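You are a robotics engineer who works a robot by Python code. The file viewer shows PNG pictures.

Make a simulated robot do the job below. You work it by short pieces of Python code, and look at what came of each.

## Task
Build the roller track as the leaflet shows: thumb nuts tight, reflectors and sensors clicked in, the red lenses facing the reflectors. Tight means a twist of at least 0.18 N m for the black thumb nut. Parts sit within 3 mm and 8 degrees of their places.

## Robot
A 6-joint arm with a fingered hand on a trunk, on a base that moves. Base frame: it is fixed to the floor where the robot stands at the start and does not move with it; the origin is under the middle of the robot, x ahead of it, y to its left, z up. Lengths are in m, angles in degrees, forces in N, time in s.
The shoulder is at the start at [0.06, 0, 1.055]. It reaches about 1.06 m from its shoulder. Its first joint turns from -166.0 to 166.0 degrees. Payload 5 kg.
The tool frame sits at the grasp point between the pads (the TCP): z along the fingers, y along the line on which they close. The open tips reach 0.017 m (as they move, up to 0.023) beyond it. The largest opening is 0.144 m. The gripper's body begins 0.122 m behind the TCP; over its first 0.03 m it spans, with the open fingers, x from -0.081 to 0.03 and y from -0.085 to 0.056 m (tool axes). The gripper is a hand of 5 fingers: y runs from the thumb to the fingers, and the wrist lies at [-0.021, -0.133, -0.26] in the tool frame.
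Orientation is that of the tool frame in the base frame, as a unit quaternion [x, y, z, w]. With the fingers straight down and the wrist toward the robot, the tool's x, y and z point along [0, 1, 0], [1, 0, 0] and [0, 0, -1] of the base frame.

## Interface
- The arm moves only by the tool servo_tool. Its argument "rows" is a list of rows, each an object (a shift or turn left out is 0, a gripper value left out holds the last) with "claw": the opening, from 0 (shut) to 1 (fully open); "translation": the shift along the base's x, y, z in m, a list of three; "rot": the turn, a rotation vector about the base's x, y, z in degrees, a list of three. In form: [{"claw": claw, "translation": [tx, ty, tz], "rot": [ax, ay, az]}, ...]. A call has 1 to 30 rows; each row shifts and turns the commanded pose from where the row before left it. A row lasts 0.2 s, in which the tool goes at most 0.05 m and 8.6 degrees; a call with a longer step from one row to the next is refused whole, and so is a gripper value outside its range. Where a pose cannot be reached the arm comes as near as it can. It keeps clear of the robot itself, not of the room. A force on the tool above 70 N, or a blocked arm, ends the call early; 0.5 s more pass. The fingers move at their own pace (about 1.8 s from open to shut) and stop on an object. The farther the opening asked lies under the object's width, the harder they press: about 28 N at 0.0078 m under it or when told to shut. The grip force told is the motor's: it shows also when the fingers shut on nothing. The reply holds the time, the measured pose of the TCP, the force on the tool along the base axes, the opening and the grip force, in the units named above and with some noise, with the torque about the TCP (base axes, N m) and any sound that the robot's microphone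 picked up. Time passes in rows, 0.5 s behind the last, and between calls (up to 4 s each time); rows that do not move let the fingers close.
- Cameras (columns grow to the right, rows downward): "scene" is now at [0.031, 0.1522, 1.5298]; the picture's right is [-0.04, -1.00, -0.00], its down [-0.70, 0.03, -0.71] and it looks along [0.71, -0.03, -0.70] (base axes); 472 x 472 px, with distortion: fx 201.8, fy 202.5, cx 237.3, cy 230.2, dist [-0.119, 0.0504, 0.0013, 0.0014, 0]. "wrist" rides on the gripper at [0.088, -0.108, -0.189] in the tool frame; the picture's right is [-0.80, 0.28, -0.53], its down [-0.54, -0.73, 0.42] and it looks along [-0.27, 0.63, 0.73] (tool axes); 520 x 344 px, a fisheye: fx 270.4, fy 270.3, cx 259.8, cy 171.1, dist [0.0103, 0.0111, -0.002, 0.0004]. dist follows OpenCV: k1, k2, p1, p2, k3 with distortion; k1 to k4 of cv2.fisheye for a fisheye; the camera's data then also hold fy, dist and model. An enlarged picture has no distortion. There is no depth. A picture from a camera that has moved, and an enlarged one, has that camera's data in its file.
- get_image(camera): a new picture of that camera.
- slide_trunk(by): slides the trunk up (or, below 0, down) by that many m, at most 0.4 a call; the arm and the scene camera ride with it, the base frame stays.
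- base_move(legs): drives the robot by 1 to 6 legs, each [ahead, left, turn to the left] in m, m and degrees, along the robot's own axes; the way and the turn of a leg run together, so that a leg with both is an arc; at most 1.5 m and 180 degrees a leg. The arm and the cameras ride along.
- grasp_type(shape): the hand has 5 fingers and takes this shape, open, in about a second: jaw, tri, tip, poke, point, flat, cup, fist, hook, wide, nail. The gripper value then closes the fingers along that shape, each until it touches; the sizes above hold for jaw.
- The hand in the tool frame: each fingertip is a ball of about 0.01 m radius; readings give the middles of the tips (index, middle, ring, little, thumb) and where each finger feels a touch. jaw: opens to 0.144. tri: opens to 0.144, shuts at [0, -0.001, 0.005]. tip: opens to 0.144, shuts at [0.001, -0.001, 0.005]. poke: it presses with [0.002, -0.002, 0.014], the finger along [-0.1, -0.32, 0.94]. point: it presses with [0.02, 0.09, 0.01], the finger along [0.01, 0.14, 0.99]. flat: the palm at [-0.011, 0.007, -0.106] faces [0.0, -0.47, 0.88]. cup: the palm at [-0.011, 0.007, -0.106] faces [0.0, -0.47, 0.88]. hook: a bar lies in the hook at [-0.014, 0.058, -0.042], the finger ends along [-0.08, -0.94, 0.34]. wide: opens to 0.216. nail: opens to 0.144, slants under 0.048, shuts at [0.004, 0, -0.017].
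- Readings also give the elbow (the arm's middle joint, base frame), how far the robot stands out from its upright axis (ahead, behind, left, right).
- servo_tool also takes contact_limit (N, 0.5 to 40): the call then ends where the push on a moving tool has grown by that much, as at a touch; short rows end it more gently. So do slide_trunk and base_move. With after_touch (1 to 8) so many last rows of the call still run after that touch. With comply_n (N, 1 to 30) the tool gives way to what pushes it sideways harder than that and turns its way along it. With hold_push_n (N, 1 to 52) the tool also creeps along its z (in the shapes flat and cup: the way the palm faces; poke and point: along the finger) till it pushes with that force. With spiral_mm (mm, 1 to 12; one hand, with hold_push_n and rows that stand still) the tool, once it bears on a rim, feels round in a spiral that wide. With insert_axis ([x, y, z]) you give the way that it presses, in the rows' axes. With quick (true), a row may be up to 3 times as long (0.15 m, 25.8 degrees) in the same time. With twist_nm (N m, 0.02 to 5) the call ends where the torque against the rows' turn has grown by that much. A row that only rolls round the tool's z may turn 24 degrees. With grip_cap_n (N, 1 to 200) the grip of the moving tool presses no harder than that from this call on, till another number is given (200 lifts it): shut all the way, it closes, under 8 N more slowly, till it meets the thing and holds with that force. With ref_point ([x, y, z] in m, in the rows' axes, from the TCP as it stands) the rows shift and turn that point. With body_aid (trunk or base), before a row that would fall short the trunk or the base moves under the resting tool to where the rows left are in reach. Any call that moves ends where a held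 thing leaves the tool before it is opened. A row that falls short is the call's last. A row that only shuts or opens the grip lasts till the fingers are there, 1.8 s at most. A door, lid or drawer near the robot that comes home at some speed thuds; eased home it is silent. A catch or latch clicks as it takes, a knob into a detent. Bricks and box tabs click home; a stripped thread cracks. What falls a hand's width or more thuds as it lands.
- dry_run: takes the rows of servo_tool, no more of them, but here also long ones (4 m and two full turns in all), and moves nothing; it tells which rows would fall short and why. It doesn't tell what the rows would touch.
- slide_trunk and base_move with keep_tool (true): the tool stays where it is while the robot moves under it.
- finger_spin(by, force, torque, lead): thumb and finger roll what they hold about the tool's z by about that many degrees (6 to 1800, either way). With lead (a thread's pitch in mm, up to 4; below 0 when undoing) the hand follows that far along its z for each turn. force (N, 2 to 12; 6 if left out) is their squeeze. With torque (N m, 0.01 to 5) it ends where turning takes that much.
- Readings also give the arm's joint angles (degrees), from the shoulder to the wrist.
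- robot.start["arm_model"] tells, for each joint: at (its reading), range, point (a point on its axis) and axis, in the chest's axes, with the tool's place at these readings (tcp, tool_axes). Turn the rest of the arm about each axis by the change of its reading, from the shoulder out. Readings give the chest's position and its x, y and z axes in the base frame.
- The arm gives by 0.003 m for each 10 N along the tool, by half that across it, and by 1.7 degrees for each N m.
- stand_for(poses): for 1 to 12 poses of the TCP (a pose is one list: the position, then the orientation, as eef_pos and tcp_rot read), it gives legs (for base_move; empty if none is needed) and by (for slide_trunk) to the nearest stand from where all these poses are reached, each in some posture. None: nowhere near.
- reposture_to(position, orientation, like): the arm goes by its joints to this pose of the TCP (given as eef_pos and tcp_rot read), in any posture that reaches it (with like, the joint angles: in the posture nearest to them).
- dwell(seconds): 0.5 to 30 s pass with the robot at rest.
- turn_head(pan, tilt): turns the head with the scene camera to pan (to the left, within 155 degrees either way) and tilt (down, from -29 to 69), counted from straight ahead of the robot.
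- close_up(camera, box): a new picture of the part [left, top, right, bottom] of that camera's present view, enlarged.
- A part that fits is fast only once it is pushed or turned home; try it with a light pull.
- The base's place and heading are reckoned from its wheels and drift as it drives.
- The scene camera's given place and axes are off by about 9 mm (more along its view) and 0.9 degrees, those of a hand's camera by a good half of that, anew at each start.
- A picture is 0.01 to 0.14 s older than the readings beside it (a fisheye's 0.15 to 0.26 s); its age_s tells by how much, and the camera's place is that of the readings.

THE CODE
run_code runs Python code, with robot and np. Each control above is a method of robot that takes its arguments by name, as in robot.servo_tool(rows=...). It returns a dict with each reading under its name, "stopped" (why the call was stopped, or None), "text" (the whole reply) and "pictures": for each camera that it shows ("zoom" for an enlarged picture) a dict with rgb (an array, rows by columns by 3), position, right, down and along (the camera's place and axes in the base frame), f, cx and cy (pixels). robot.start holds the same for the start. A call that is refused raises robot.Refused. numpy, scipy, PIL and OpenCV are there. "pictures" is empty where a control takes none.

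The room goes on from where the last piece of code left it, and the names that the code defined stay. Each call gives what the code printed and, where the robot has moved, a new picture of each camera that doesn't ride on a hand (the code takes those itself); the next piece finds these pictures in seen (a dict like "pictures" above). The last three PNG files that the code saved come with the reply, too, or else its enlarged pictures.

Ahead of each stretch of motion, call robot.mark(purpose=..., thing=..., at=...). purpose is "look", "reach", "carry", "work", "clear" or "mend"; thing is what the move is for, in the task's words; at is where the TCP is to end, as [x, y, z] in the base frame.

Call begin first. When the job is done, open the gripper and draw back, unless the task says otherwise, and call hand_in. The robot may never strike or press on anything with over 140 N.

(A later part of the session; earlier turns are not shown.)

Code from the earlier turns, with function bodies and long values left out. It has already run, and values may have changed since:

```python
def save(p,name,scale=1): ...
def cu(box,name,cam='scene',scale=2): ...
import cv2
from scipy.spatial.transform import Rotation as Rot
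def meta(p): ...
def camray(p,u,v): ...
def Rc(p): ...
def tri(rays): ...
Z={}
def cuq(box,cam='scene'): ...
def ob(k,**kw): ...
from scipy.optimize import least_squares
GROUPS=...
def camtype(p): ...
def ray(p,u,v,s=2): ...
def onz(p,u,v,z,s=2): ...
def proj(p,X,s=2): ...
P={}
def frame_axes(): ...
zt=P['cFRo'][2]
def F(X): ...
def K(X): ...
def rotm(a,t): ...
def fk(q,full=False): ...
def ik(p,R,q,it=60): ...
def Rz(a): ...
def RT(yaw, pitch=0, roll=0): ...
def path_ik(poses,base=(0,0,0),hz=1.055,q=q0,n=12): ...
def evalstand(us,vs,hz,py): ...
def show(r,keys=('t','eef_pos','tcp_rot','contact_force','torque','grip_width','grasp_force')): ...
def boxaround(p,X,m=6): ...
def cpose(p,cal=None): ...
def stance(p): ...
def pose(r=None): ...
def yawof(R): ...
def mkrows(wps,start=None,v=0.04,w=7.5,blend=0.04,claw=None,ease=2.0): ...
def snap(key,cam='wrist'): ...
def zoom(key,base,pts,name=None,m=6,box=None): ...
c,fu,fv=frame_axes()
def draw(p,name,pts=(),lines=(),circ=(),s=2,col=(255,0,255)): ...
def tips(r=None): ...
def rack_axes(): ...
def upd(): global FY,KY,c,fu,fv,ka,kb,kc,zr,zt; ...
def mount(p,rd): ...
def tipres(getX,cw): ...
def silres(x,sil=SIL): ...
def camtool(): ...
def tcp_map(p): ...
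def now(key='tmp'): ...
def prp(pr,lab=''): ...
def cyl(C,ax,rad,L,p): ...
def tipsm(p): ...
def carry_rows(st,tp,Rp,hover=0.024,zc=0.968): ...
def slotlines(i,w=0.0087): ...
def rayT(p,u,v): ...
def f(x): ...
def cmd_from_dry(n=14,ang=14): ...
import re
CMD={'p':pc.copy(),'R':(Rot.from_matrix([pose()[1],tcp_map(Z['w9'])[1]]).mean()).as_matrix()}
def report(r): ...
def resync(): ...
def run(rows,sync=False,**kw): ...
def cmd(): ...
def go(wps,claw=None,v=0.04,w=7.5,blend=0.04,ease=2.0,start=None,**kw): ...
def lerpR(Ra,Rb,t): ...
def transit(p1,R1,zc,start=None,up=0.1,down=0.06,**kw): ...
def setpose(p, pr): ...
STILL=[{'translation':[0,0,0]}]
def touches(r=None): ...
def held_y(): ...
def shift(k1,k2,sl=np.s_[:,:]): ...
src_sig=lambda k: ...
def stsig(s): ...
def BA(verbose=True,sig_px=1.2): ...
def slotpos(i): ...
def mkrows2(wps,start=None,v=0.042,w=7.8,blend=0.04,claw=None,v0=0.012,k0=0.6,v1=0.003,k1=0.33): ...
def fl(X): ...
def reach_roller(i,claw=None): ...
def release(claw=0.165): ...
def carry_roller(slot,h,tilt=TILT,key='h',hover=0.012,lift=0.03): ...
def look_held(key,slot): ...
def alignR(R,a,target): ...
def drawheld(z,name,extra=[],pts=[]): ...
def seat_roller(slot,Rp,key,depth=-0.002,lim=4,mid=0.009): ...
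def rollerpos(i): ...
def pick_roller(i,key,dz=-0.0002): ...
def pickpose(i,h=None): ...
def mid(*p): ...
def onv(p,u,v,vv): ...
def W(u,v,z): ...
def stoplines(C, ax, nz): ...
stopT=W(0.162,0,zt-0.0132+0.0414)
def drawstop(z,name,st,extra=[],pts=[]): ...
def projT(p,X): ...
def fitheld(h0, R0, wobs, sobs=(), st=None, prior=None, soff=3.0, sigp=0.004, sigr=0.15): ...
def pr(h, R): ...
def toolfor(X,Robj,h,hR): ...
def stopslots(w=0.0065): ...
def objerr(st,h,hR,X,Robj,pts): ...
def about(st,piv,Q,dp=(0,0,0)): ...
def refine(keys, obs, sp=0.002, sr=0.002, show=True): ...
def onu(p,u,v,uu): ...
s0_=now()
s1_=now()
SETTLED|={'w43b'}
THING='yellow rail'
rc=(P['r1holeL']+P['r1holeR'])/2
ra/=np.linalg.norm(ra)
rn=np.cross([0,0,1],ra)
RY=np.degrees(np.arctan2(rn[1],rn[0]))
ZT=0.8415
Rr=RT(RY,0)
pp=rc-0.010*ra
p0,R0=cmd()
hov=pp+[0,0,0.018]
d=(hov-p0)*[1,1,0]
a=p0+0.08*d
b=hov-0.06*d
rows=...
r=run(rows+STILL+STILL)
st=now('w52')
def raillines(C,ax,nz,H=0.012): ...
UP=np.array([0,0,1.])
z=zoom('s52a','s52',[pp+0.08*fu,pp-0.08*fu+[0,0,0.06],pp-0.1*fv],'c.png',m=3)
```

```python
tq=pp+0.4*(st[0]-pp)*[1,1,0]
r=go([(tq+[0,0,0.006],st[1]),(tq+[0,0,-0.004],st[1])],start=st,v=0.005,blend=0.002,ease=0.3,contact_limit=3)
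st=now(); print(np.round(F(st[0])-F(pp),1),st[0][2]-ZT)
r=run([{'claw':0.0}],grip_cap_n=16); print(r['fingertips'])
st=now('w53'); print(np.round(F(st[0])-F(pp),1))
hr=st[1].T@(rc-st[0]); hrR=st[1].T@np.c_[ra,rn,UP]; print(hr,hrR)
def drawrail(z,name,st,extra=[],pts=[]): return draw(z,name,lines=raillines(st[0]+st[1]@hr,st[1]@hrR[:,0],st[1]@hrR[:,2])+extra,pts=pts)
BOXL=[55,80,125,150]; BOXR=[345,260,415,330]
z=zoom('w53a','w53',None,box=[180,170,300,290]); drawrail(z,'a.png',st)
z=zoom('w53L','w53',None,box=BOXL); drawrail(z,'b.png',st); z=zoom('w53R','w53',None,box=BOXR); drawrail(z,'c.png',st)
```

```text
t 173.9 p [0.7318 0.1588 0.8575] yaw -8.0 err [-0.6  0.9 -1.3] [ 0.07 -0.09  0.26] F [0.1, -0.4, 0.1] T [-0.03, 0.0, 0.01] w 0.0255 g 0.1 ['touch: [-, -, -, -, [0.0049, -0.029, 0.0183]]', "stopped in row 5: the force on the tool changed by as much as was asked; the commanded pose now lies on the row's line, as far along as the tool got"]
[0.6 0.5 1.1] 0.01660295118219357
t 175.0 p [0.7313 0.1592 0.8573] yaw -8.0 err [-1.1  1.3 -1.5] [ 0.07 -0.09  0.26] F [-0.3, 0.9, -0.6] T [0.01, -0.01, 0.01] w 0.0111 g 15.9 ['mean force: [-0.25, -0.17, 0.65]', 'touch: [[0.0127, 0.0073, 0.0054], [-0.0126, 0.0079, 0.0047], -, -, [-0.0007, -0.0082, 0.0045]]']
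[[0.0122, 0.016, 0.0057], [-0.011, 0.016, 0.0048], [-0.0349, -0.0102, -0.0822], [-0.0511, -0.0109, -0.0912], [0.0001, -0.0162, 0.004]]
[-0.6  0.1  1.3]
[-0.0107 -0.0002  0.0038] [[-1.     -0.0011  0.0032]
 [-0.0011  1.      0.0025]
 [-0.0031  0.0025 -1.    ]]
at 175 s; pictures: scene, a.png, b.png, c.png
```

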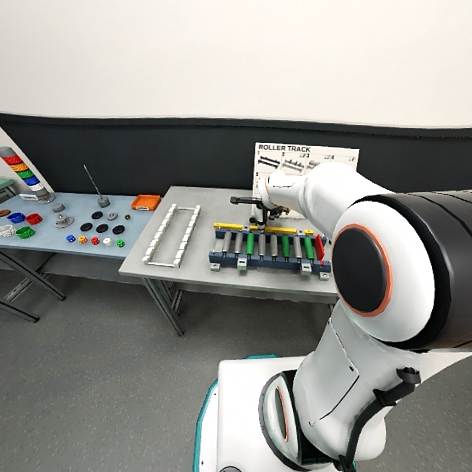

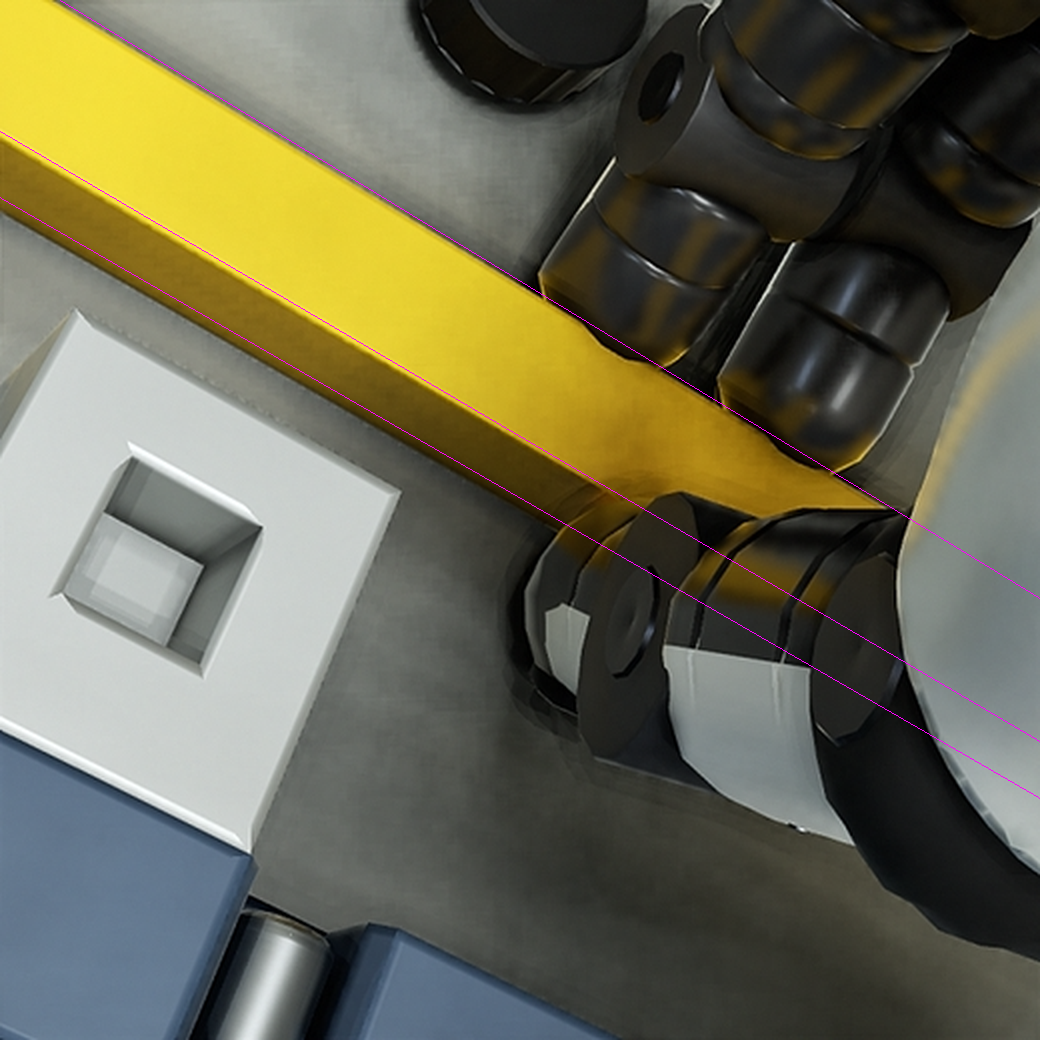

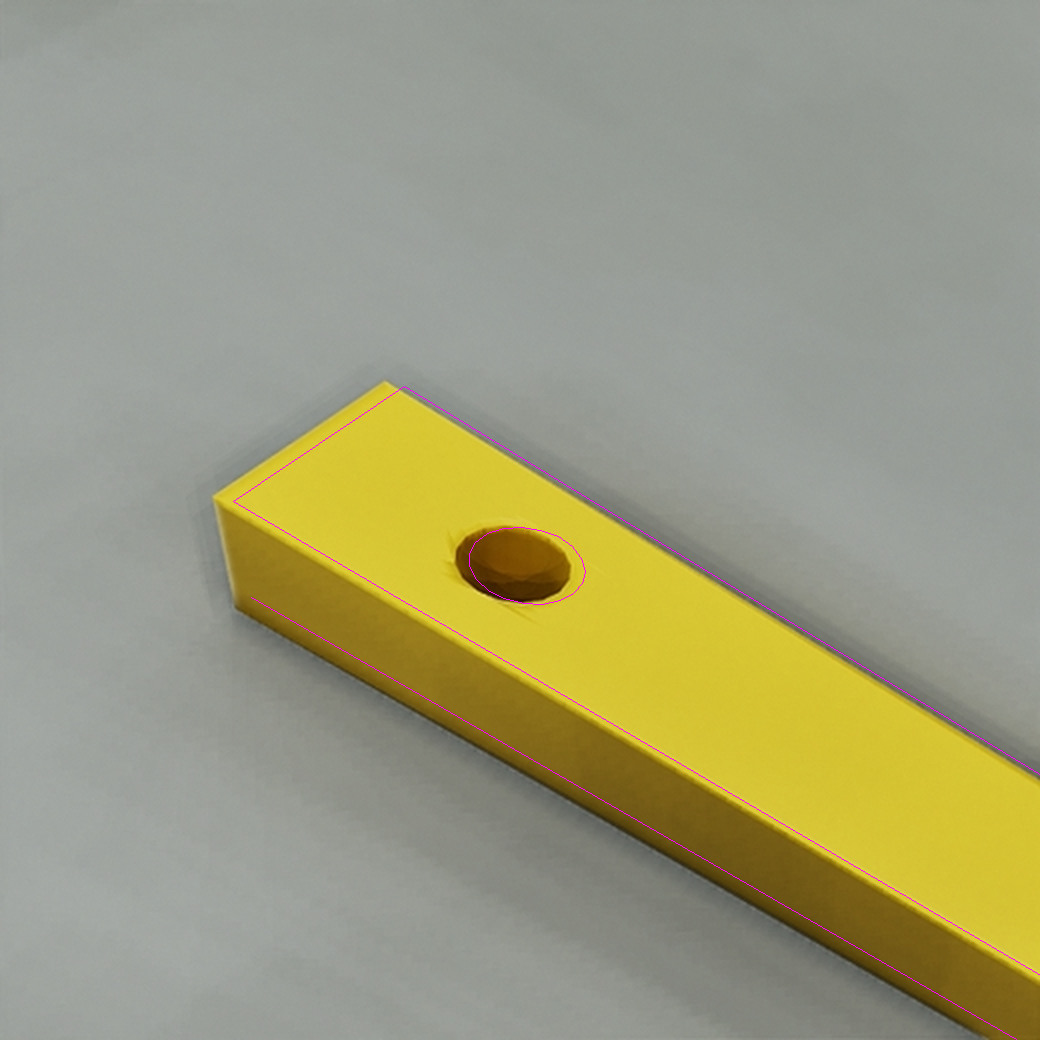

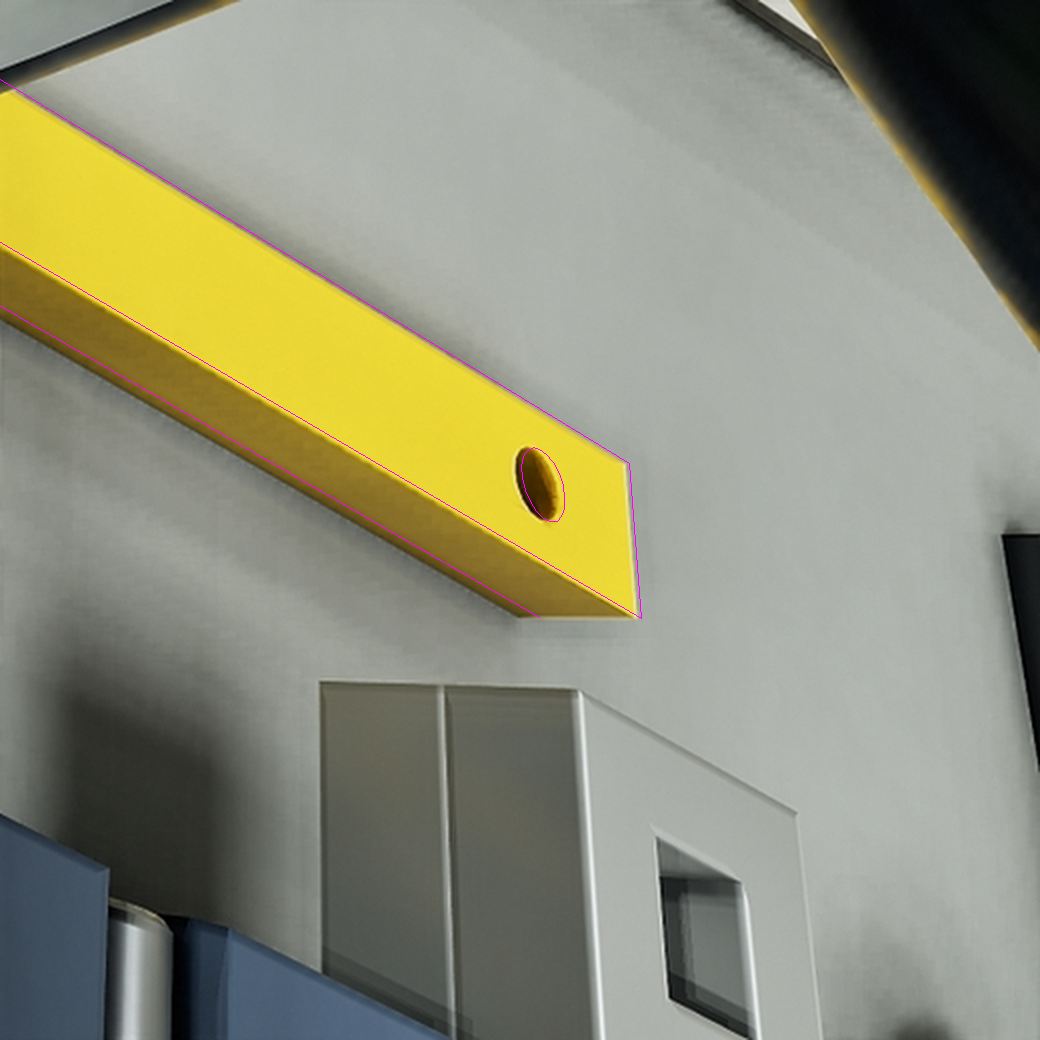

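```python
from scipy.ndimage import map_coordinates, gaussian_filter
ZT=0.840; RH=0.014
def raillines(C,ax,nz,H=RH):
    n=np.cross(nz,ax); out=[[C+ax*a*0.2+n*b*0.008 for a,b in [(-1,-1),(-1,1),(1,1),(1,-1),(-1,-1)]],[C+ax*a*0.2-n*0.008-nz*H for a in (-1,1)]]
    for sg in(1,-1): out.append([C+sg*ax*0.184+0.0036*(np.cos(t)*ax+np.sin(t)*n) for t in np.linspace(0,2*np.pi,20)])
    return out
def edgehits(p,projf,curves,chan,rad=20,minq=3):
    # curves: list of (points in model mm (n,3), sign) ; returns (m0,m1,u,v) for each found edge point
    im=np.asarray(p['rgb']).astype(float); I=gaussian_filter(chan(im),0.8); out=[]
    for M,sg in curves:
        uv=projf(np.array(M,float))
        for i in range(len(M)-1):
            a,b=uv[i],uv[i+1]; m=(a+b)/2; t=b-a; L=np.linalg.norm(t)
            if L<1e-6 or m.min()<rad+2 or m.max()>2*I.shape[0]-rad-2: continue
            t/=L; n=np.array([t[1],-t[0]]); s=np.arange(-rad,rad+.01,0.5)
            prof=np.mean([map_coordinates(I,[((m+t*q)[1]+n[1]*s+.5)/2-.5,((m+t*q)[0]+n[0]*s+.5)/2-.5],order=1) for q in(-min(L/3,3),0,min(L/3,3))],0)
            g=np.gradient(prof)*4; g=np.abs(g) if sg==0 else g*sg; j=np.argmax(g)
            if g[j]<minq or j<3 or j>len(s)-4: continue
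            w=np.clip(g[max(0,j-5):j+6]-0.5*g[j],0,None); sj=(w*s[max(0,j-5):j+6]).sum()/w.sum(); q=m+n*sj
            out.append(((list(M[i]),list(M[i+1])),q[0],q[1]))
    return out
YEL=lambda im:(im[...,0]+im[...,1])/2-im[...,2]; LUM=lambda im:im.mean(2)
def seg(a,b,n): return np.linspace(a,b,n+1)
def circ(cx,cy,z,r,n=16): return np.array([[cx+r*np.cos(t),cy+r*np.sin(t),z] for t in np.linspace(0,2*np.pi,n+1)])
def fitrail(keyL,keyR,h,hR,iters=(30,10),extra_s=(),st=None,prior=None):
    for rad in iters:
        wo=[]
        for k,sg in((keyL,-1),(keyR,1)):
            pf=lambda M:projT(Z[k],h+(M/1000)@hR.T)
            cv_=[(seg([sg*150,8,0],[sg*198,8,0],6),0),(seg([sg*150,-8,-14],[sg*196,-8,-14],5),0),(seg([sg*200,-6.5,0],[sg*200,6.5,0],4),0)]
            H=edgehits(Z[k],pf,cv_,YEL,rad)+edgehits(Z[k],pf,[(seg([sg*150,-8,0],[sg*198,-8,0],6),0),(circ(sg*184,0,0,3.6,12),0)],LUM,rad)
            wo+=[(k,m,u,v) for m,u,v in H]
        import io,contextlib
        buf=io.StringIO()
        with contextlib.redirect_stdout(buf): h,hR=fitheld(h,hR,wo,extra_s,st,prior,sigr=0.05)
    o=buf.getvalue(); res=np.array(re.findall(r'-?\d+\.\d*',o[:o.index('dx')]),float); print('n',len(wo),'rms',np.sqrt(np.mean(res**2)).round(2),'max',np.abs(res).max(),o[o.index('sd'):].strip())
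    return h,hR
hr0,hrR0=hr.copy(),hrR.copy()
prz=lambda h,R:[((np.array([0,0,0.0038])-h)@R[:,2])/0.0004]
hr,hrR=fitrail('w53L','w53R',hr,hrR,prior=prz); print(hr,np.degrees(Rot.from_matrix(hrR@hrR0.T).as_rotvec()))
hr0,hrR0=hr.copy(),hrR.copy()
RobjR=np.c_[fu,fv,UP]; railB=W(0,0.0562,zt+RH)
tp,Rp=toolfor(railB,RobjR,hr,hrR)
robot.mark(purpose='carry',thing=THING,at=fl(tp))
p0,R0=cmd(); hov=tp+[0,0,0.038]; a=p0.copy(); a[2]=hov[2]+0.008; b=hov+[0,0,0.008]
rows=mkrows2([(a,R0),(b,Rp),(hov,Rp)],blend=[0.012,0.01],v0=0.004,k0=0.35,v=0.025)
r=run(rows+STILL+STILL)
st=now('w54'); zoom('w54L','w54',None,box=BOXL); zoom('w54R','w54',None,box=BOXR)
drawrail(Z['w54L'],'a.png',st,pts=['studBL']); drawrail(Z['w54R'],'b.png',st,pts=['studBR']); save(Z['w54'],'c.png',2)
```

```text
n 66 rms 0.33 max 1.1 sd [0.2482 0.0971 0.1676] [0.3091 0.1    0.0558]
[-0.0094 -0.0006  0.0038] [-1.2246 -0.0517 -0.0082]
t 178.6 p [0.6543 0.1468 0.9562] yaw -8.0 err [ 1.   1.4 -0.2] [-0.23  0.01 -0.06] F [0.1, 1.5, -0.9] T [0.0, 0.02, -0.03] w 0.012 g 15.9 ['mean force: [-0.6, -0.21, -1.01]', 'touch: [[0.012, 0.0077, 0.0049], [-0.0119, 0.0081, 0.0047], -, -, [0.0004, -0.008, 0.0037]]']
at 179 s; pictures: scene, a.png, b.png, c.png
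```

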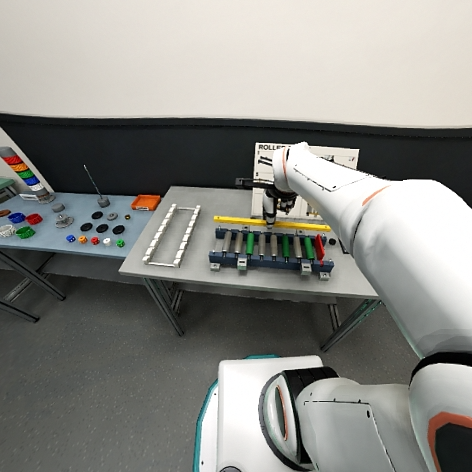

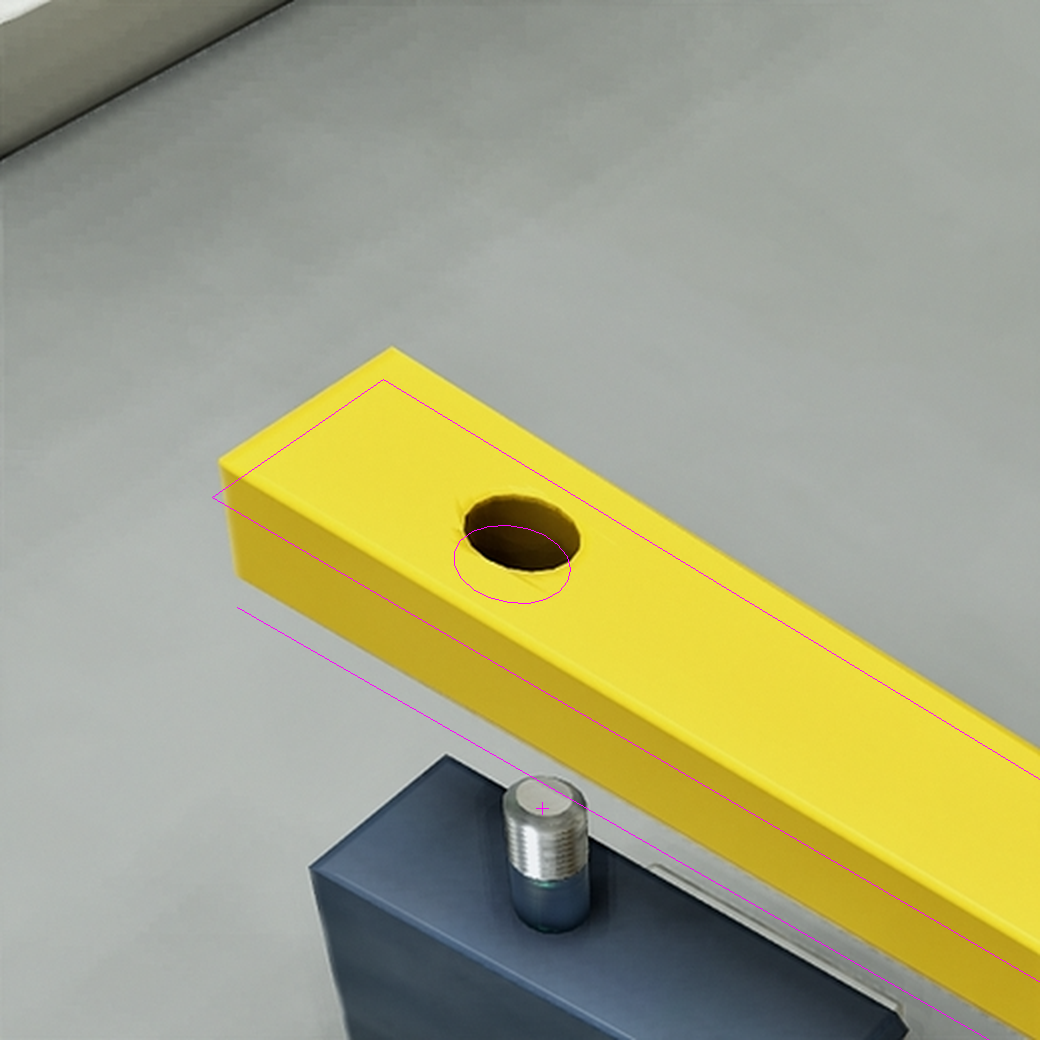

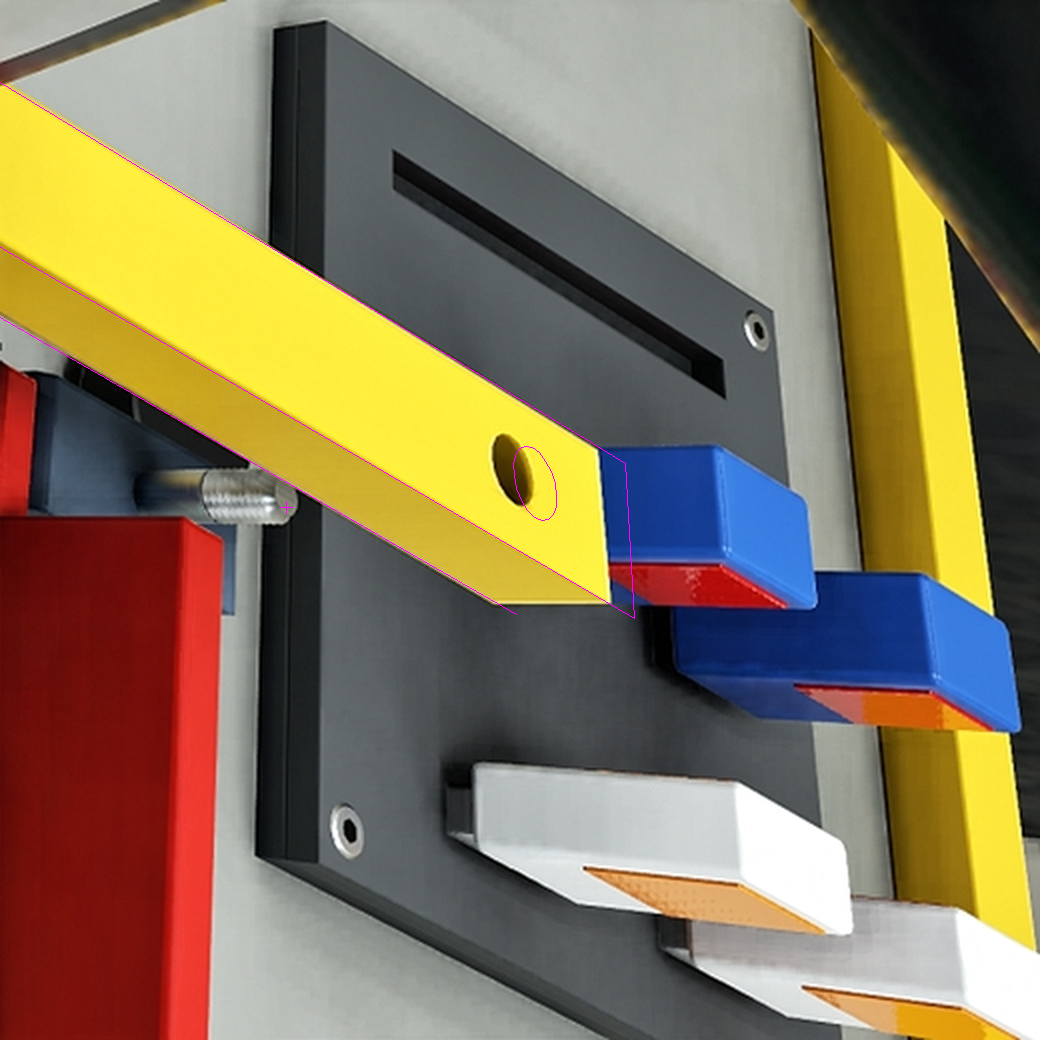

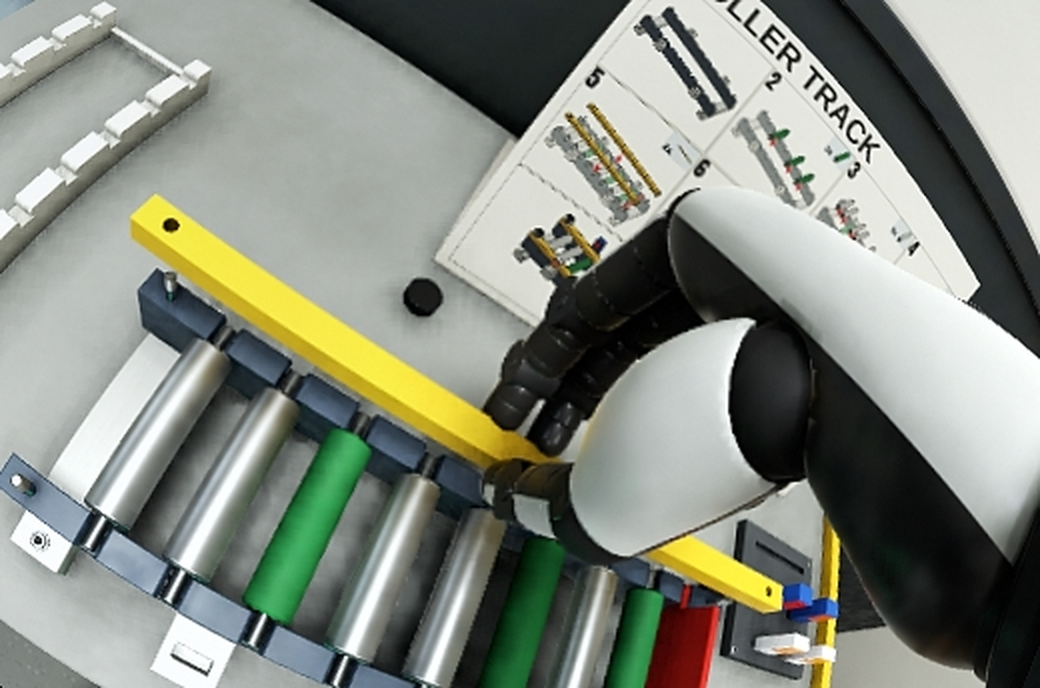

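```python
def prg(h,R): # the pinch point stays where it was on the rail
    m=hrR0.T@(np.array([0,0,0.0045])-hr0); return list((h+R@m-np.array([0,0,0.0045]))/0.0003)
hr,hrR=fitrail('w54L','w54R',hr,hrR,iters=(45,20,8),prior=prg); print(hr,np.degrees(Rot.from_matrix(hrR@hrR0.T).as_rotvec()))
zoom('w54F','w54',None,'c.png',box=[0,215,125,344])
snap('s54','scene'); z=zoom('s54L','s54',['studBL','cBLi',P['studBL']+[0,0,0.045],P['studBL']+0.05*fu],m=5); drawrail(z,'b.png',st,pts=['studBL','cBLi','cBLo'])
drawrail(Z['w54L'],'a.png',st,pts=['studBL','cBLi','cBLo'])
```

```text
n 66 rms 0.55 max 3.7 sd [0.1939 0.084  0.1372] [0.3097 0.0791 0.0455]
[-0.0096  0.0005  0.0036] [ 0.5599  0.9761 -0.1227]
at 179 s; pictures: c.png, b.png, a.png
```

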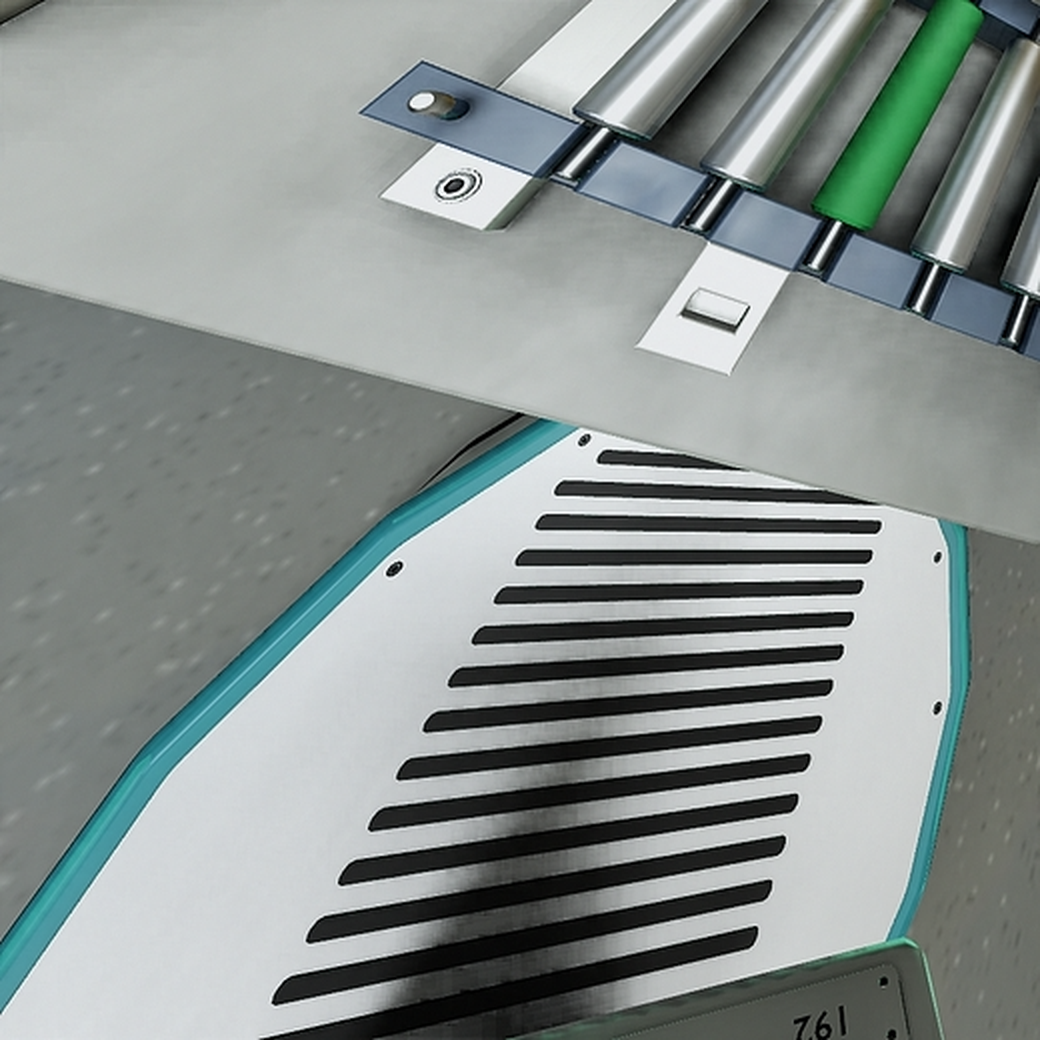

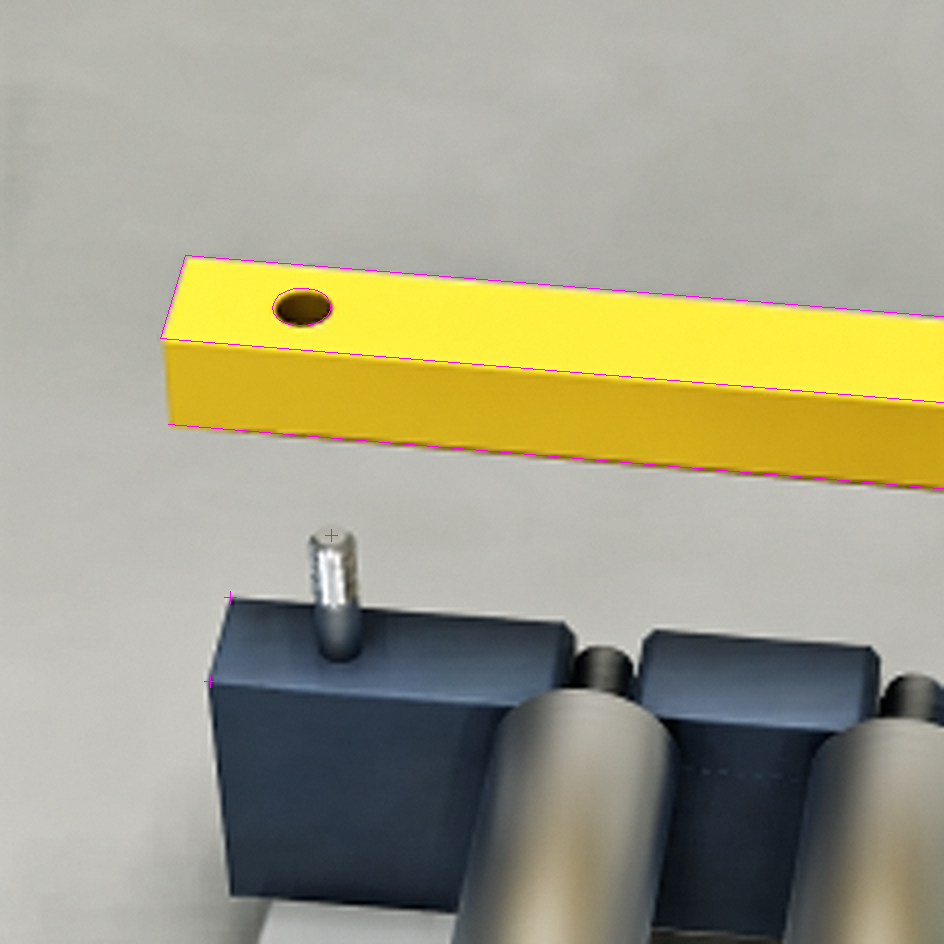

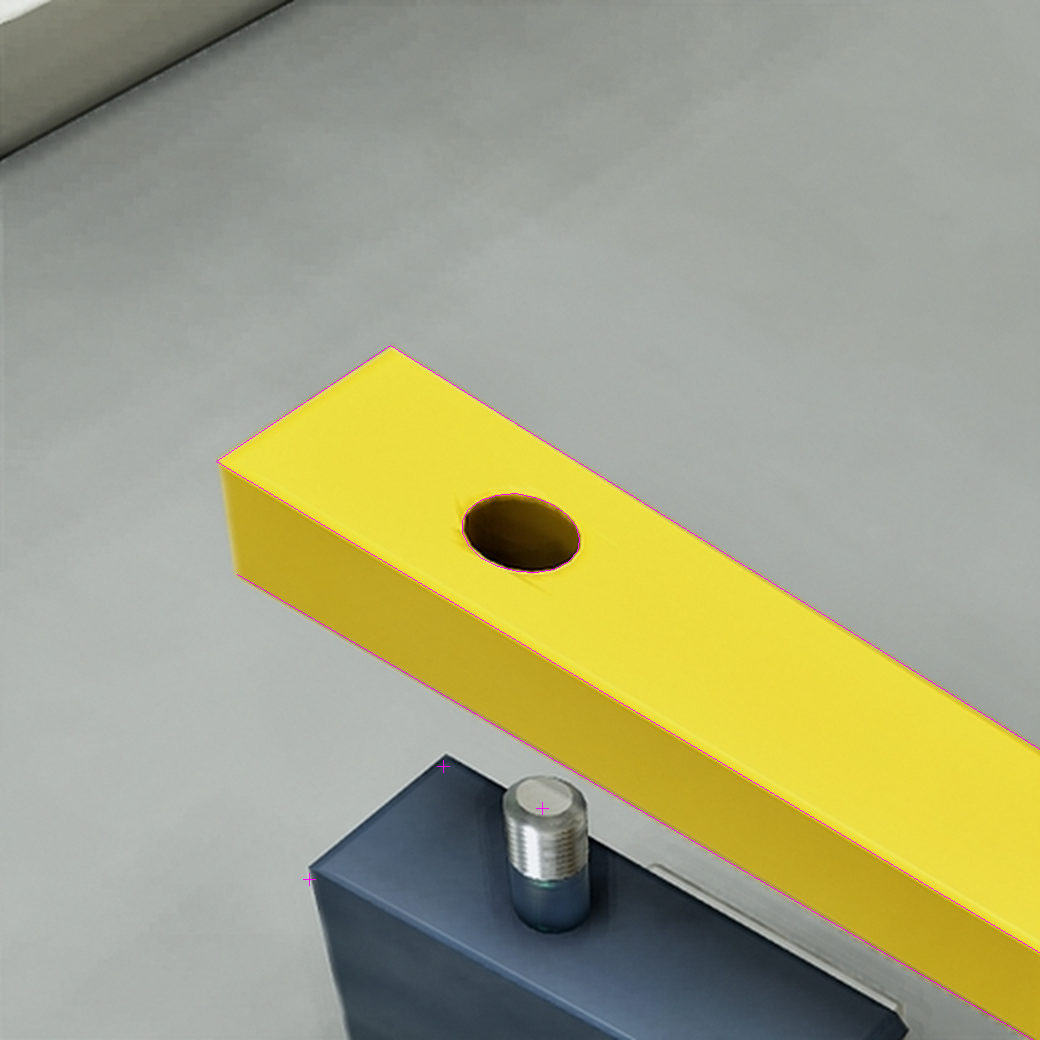

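```python
refine('w54',[('w54L','studBL',544,797),('w54L','cBLo',446,755),('w54L','cBLi',310,868),('w54R','studBR',286,499),('w54R','trayscrew',349,831),('w54F','studFL',423,102),('w54F','screwFL',454,186),('w54F','cFLo',360,113),('w54F','cFLi',423,62),('w54F','sockFL',715,311)])
def track(ref,new,X,half=0.012,zplane=None):
    X=np.array(P[X] if isinstance(X,str) else X); C=np.array([X+half*(a*fu+b*fv) for a,b in [(-1,-1),(1,-1),(1,1),(-1,1)]])
    a=proj(Z[ref],C,1).astype(np.float32); b=proj(Z[new],C,1).astype(np.float32); H=cv2.getPerspectiveTransform(a,b)
    A=cv2.warpPerspective(cv2.cvtColor(Z[ref]['rgb'],cv2.COLOR_RGB2GRAY),H,Z[new]['rgb'].shape[1::-1],flags=cv2.INTER_CUBIC,borderMode=cv2.BORDER_REPLICATE).astype(np.float32); B=cv2.cvtColor(Z[new]['rgb'],cv2.COLOR_RGB2GRAY).astype(np.float32)
    x0,y0=np.floor(b.min(0)).astype(int); x1,y1=np.ceil(b.max(0)).astype(int); m=16; n=B.shape[0]
    if x0-m<0 or y0-m<0 or x1+m>n or y1+m>n: return None
    mask=np.zeros(B.shape,np.uint8); cv2.fillConvexPoly(mask,np.round(b).astype(np.int32),1)
    Rm=cv2.matchTemplate(B[y0-m:y1+m,x0-m:x1+m],A[y0:y1,x0:x1],cv2.TM_CCOEFF_NORMED,mask=mask[y0:y1,x0:x1].astype(np.float32)); j,i=np.unravel_index(np.nanargmax(Rm),Rm.shape)
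    if min(i,j)<1 or max(i,j)>2*m-1: return None
    sub=lambda l,c_,r:0.5*(l-r)/(l-2*c_+r); d=np.array([i-m+sub(*Rm[j,i-1:i+2]),j-m+sub(*Rm[j-1:j+2,i])])
    return proj(Z[new],X)+2*d,Rm[j,i]
def autorefine(new,jobs,show=True):
    # jobs: (ref key, landmark, half size); takes own enlargements round each landmark
    obs=[]
    for n,(ref,X,half) in enumerate(jobs):
        Xp=np.array(P[X] if isinstance(X,str) else X); uv=proj(Z[new],Xp,1); H,Wd=Z[new]['rgb'].shape[:2]
        if not(8<uv[0]<Wd-8 and 8<uv[1]<H-8): print('out',X); continue
        k='%s_t%d'%(new,n); zoom(k,new,None,box=[int(uv[0]-38),int(uv[1]-38),int(uv[0]+38),int(uv[1]+38)])
        t=track(ref,k,Xp,half)
        if t is None or t[1]<0.8: print('lost',X,t); continue
        obs.append((k,Xp,*t[0]))
    refine(new,obs,show=show); return tcp_map(Z[new])
holes=[[-184,0,-14],[184,0,-14]]
st=tcp_map(Z['w54']); print(objerr(st,hr,hrR,railB,RobjR,holes),[np.round(F(P[n]),2) for n in('studBL','studBR')])
tp,Rp=toolfor(railB,RobjR,hr,hrR)
r=run(mkrows2([(tp+[0,0,0.028],Rp),(tp+[0,0,0.0225],Rp)],start=st,v=0.005,w=0.6,blend=0.002,v0=0.002,v1=0.0015)+STILL)
now('w55')
JOBS=[('w54F','studFL',0.003),('w54F','cFLo',0.005),('w54F','screwFL',0.008),('w54F','sockFL',0.012),('w54R','trayscrew',0.006),('w54L','cBLi',0.004)]
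st=autorefine('w55',JOBS)
zoom('w55L','w55',None,box=BOXL); zoom('w55R','w55',None,box=BOXR)
hr,hrR=fitrail('w55L','w55R',hr,hrR,iters=(20,8),prior=prg)
print(objerr(st,hr,hrR,railB,RobjR,holes))
drawrail(Z['w55L'],'a.png',st,pts=['studBL','cBLi']); drawrail(Z['w55R'],'b.png',st,pts=['studBR','trayscrew'])
```

```text
adj [0.03 0.12 0.01] [-0.5 -0.6 -0. ] res [ 0.3  0.3 -0.7  0.2  1.9  0.2 -0.3 -1.3  0.   0.7 -1.7 -0.1  0.2 -0.  -0.9  0.4 -1.5 -0.6 -0.1 -0.1]
[array([-1.6,  1. , 41.8]), array([-1.6,  2. , 36.2])] [array([-184.  ,   56.04,   19.89]), array([184.14,  56.13,  19.79])]
t 180.2 p [0.6513 0.1468 0.9392] yaw -8.0 err [-0.2  2.5 -0.5] [0.3  0.11 0.19] F [-0.2, 0.4, -0.9] T [0.0, 0.02, -0.01] w 0.012 g 16.5 ['touch: [[0.012, 0.0077, 0.0053], [-0.0132, 0.0082, 0.0051], -, -, [-0.0001, -0.0072, 0.0036]]']
out studFL
out cFLo
adj [0.11 0.07 0.11] [ 1.5 -0.5  1.2] res [-1.3 -0.   0.4 -0.2 -0.1 -0.6  1.1  0.7]
n 66 rms 0.55 max 3.6 sd [0.1955 0.0845 0.1381] [0.3099 0.0796 0.0458]
[array([ 0.7, -1.3, 23.6]), array([ 0.7, -0.1, 20.7])]
at 180 s; pictures: scene, a.png, b.png
```

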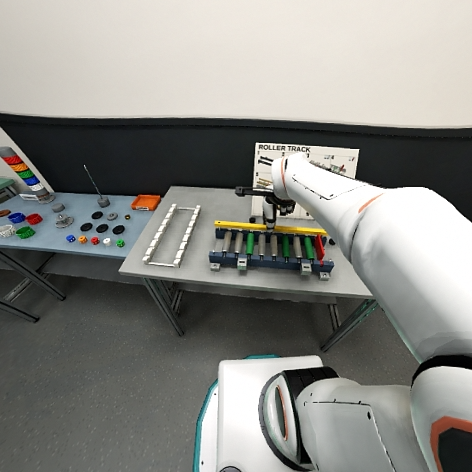

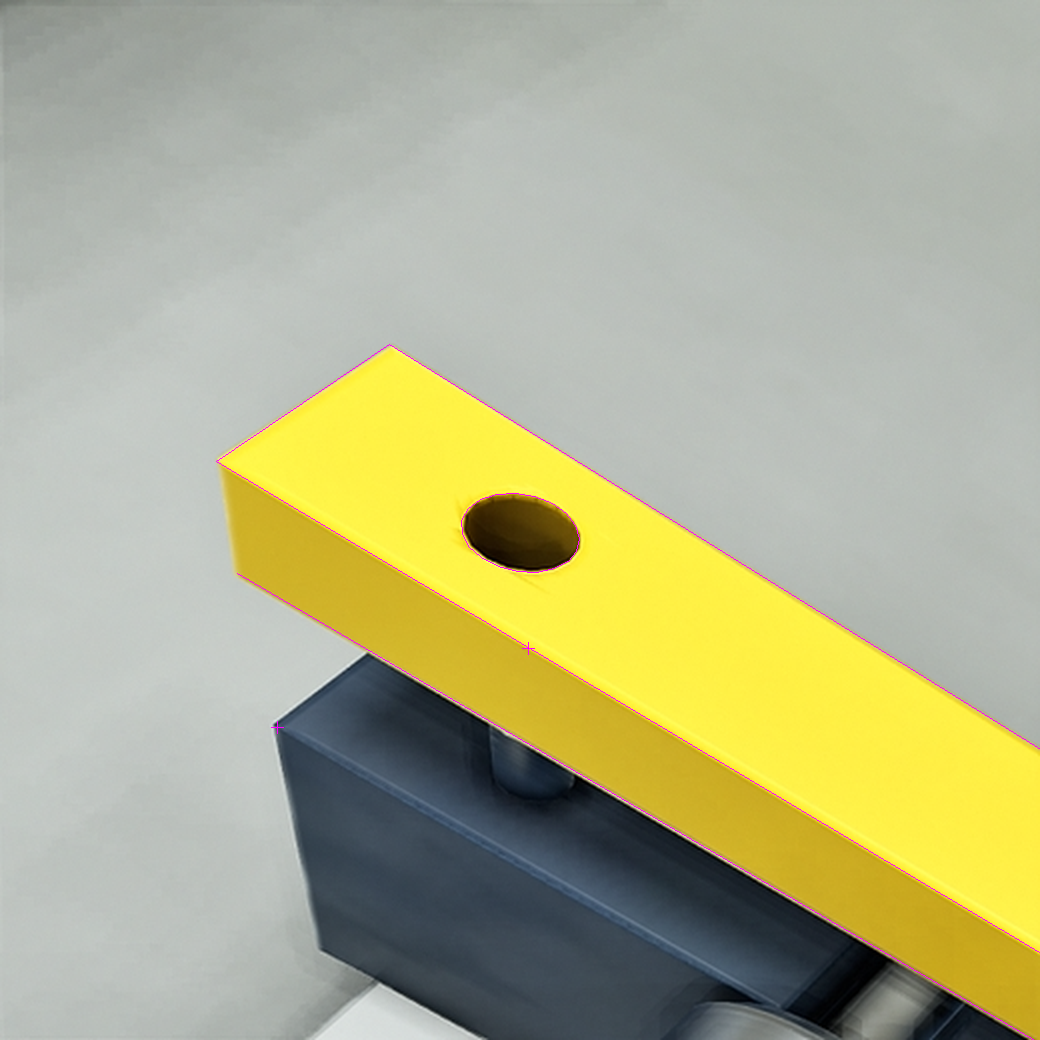

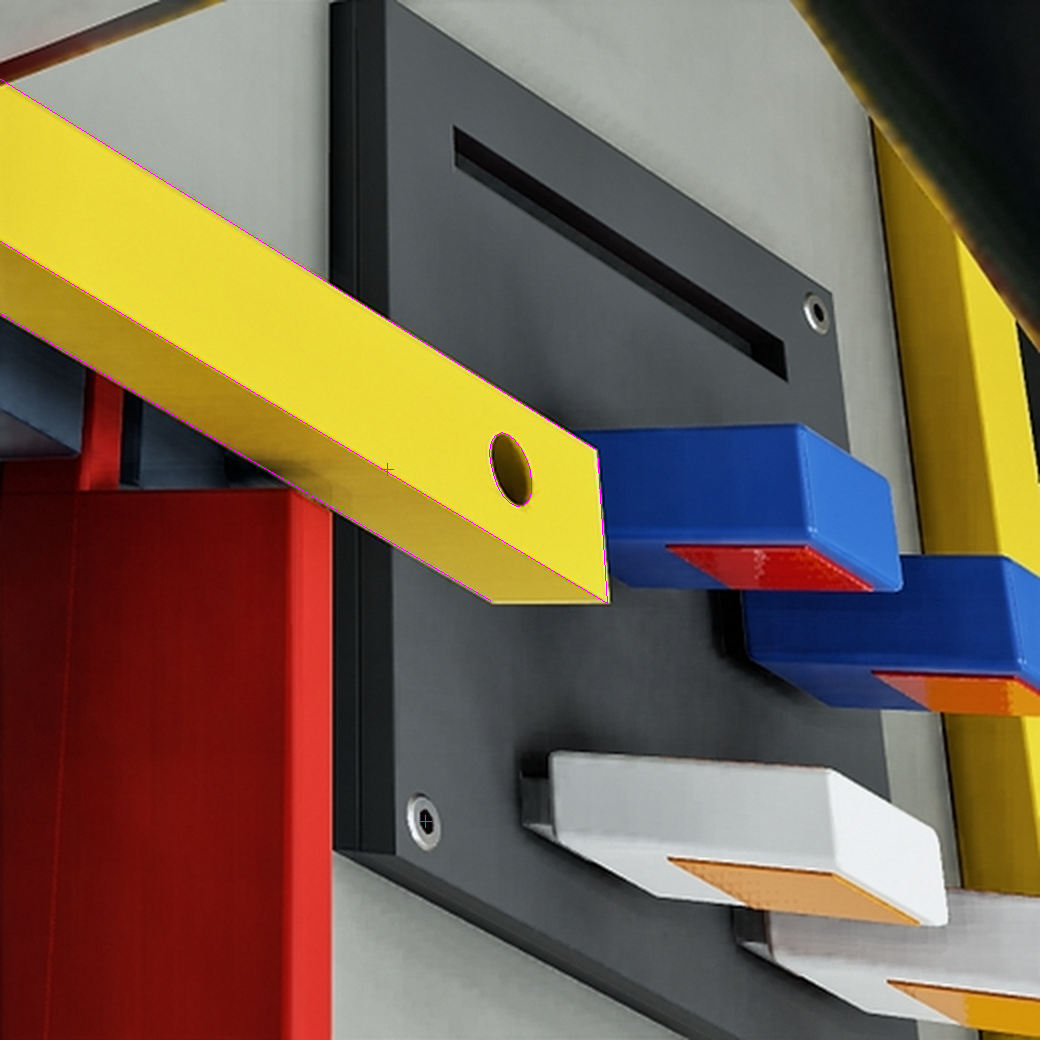

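```python
import inspect
print(cmd())
print(st)
print(JOBS)
```

```text
(array([0.6515, 0.1443, 0.9397]), array([[ 0.1415,  0.9899, -0.0098],
       [ 0.9899, -0.1416, -0.01  ],
       [-0.0113, -0.0083, -0.9999]]))
(array([0.6514, 0.1451, 0.9401]), array([[ 0.1374,  0.9905, -0.0111],
       [ 0.9905, -0.1375, -0.0041],
       [-0.0056, -0.0104, -0.9999]]))
[('w54F', 'studFL', 0.003), ('w54F', 'cFLo', 0.005), ('w54F', 'screwFL', 0.008), ('w54F', 'sockFL', 0.012), ('w54R', 'trayscrew', 0.006), ('w54L', 'cBLi', 0.004)]
at 180 s; pictures: none, as the robot has not moved
```

```python
snap('w56'); save(Z['w56'],'w56.png',2)
zoom('w56L','w56',None,box=BOXL); zoom('w56R','w56',None,box=BOXR)
st=autorefine('w56',JOBS)
hr,hrR=fitrail('w56L','w56R',hr,hrR,iters=(14,8),prior=prg)
print(objerr(st,hr,hrR,railB,RobjR,[(-184,0,-14),(184,0,-14)]))
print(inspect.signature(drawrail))
save(Z['w56L'],'w56L.png',2); save(Z['w56R'],'w56R.png',2)
print(F(railB), hr, np.degrees(Rot.from_matrix(hrR@hrR0.T).as_rotvec()))
```

```text
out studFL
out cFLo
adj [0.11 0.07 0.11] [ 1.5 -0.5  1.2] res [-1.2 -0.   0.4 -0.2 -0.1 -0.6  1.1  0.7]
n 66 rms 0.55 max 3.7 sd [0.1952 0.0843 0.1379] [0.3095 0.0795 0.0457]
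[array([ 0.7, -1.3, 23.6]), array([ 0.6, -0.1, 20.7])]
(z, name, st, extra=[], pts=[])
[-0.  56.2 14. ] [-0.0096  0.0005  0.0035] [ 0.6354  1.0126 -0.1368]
at 180 s; pictures: w56.png, w56L.png, w56R.png
```

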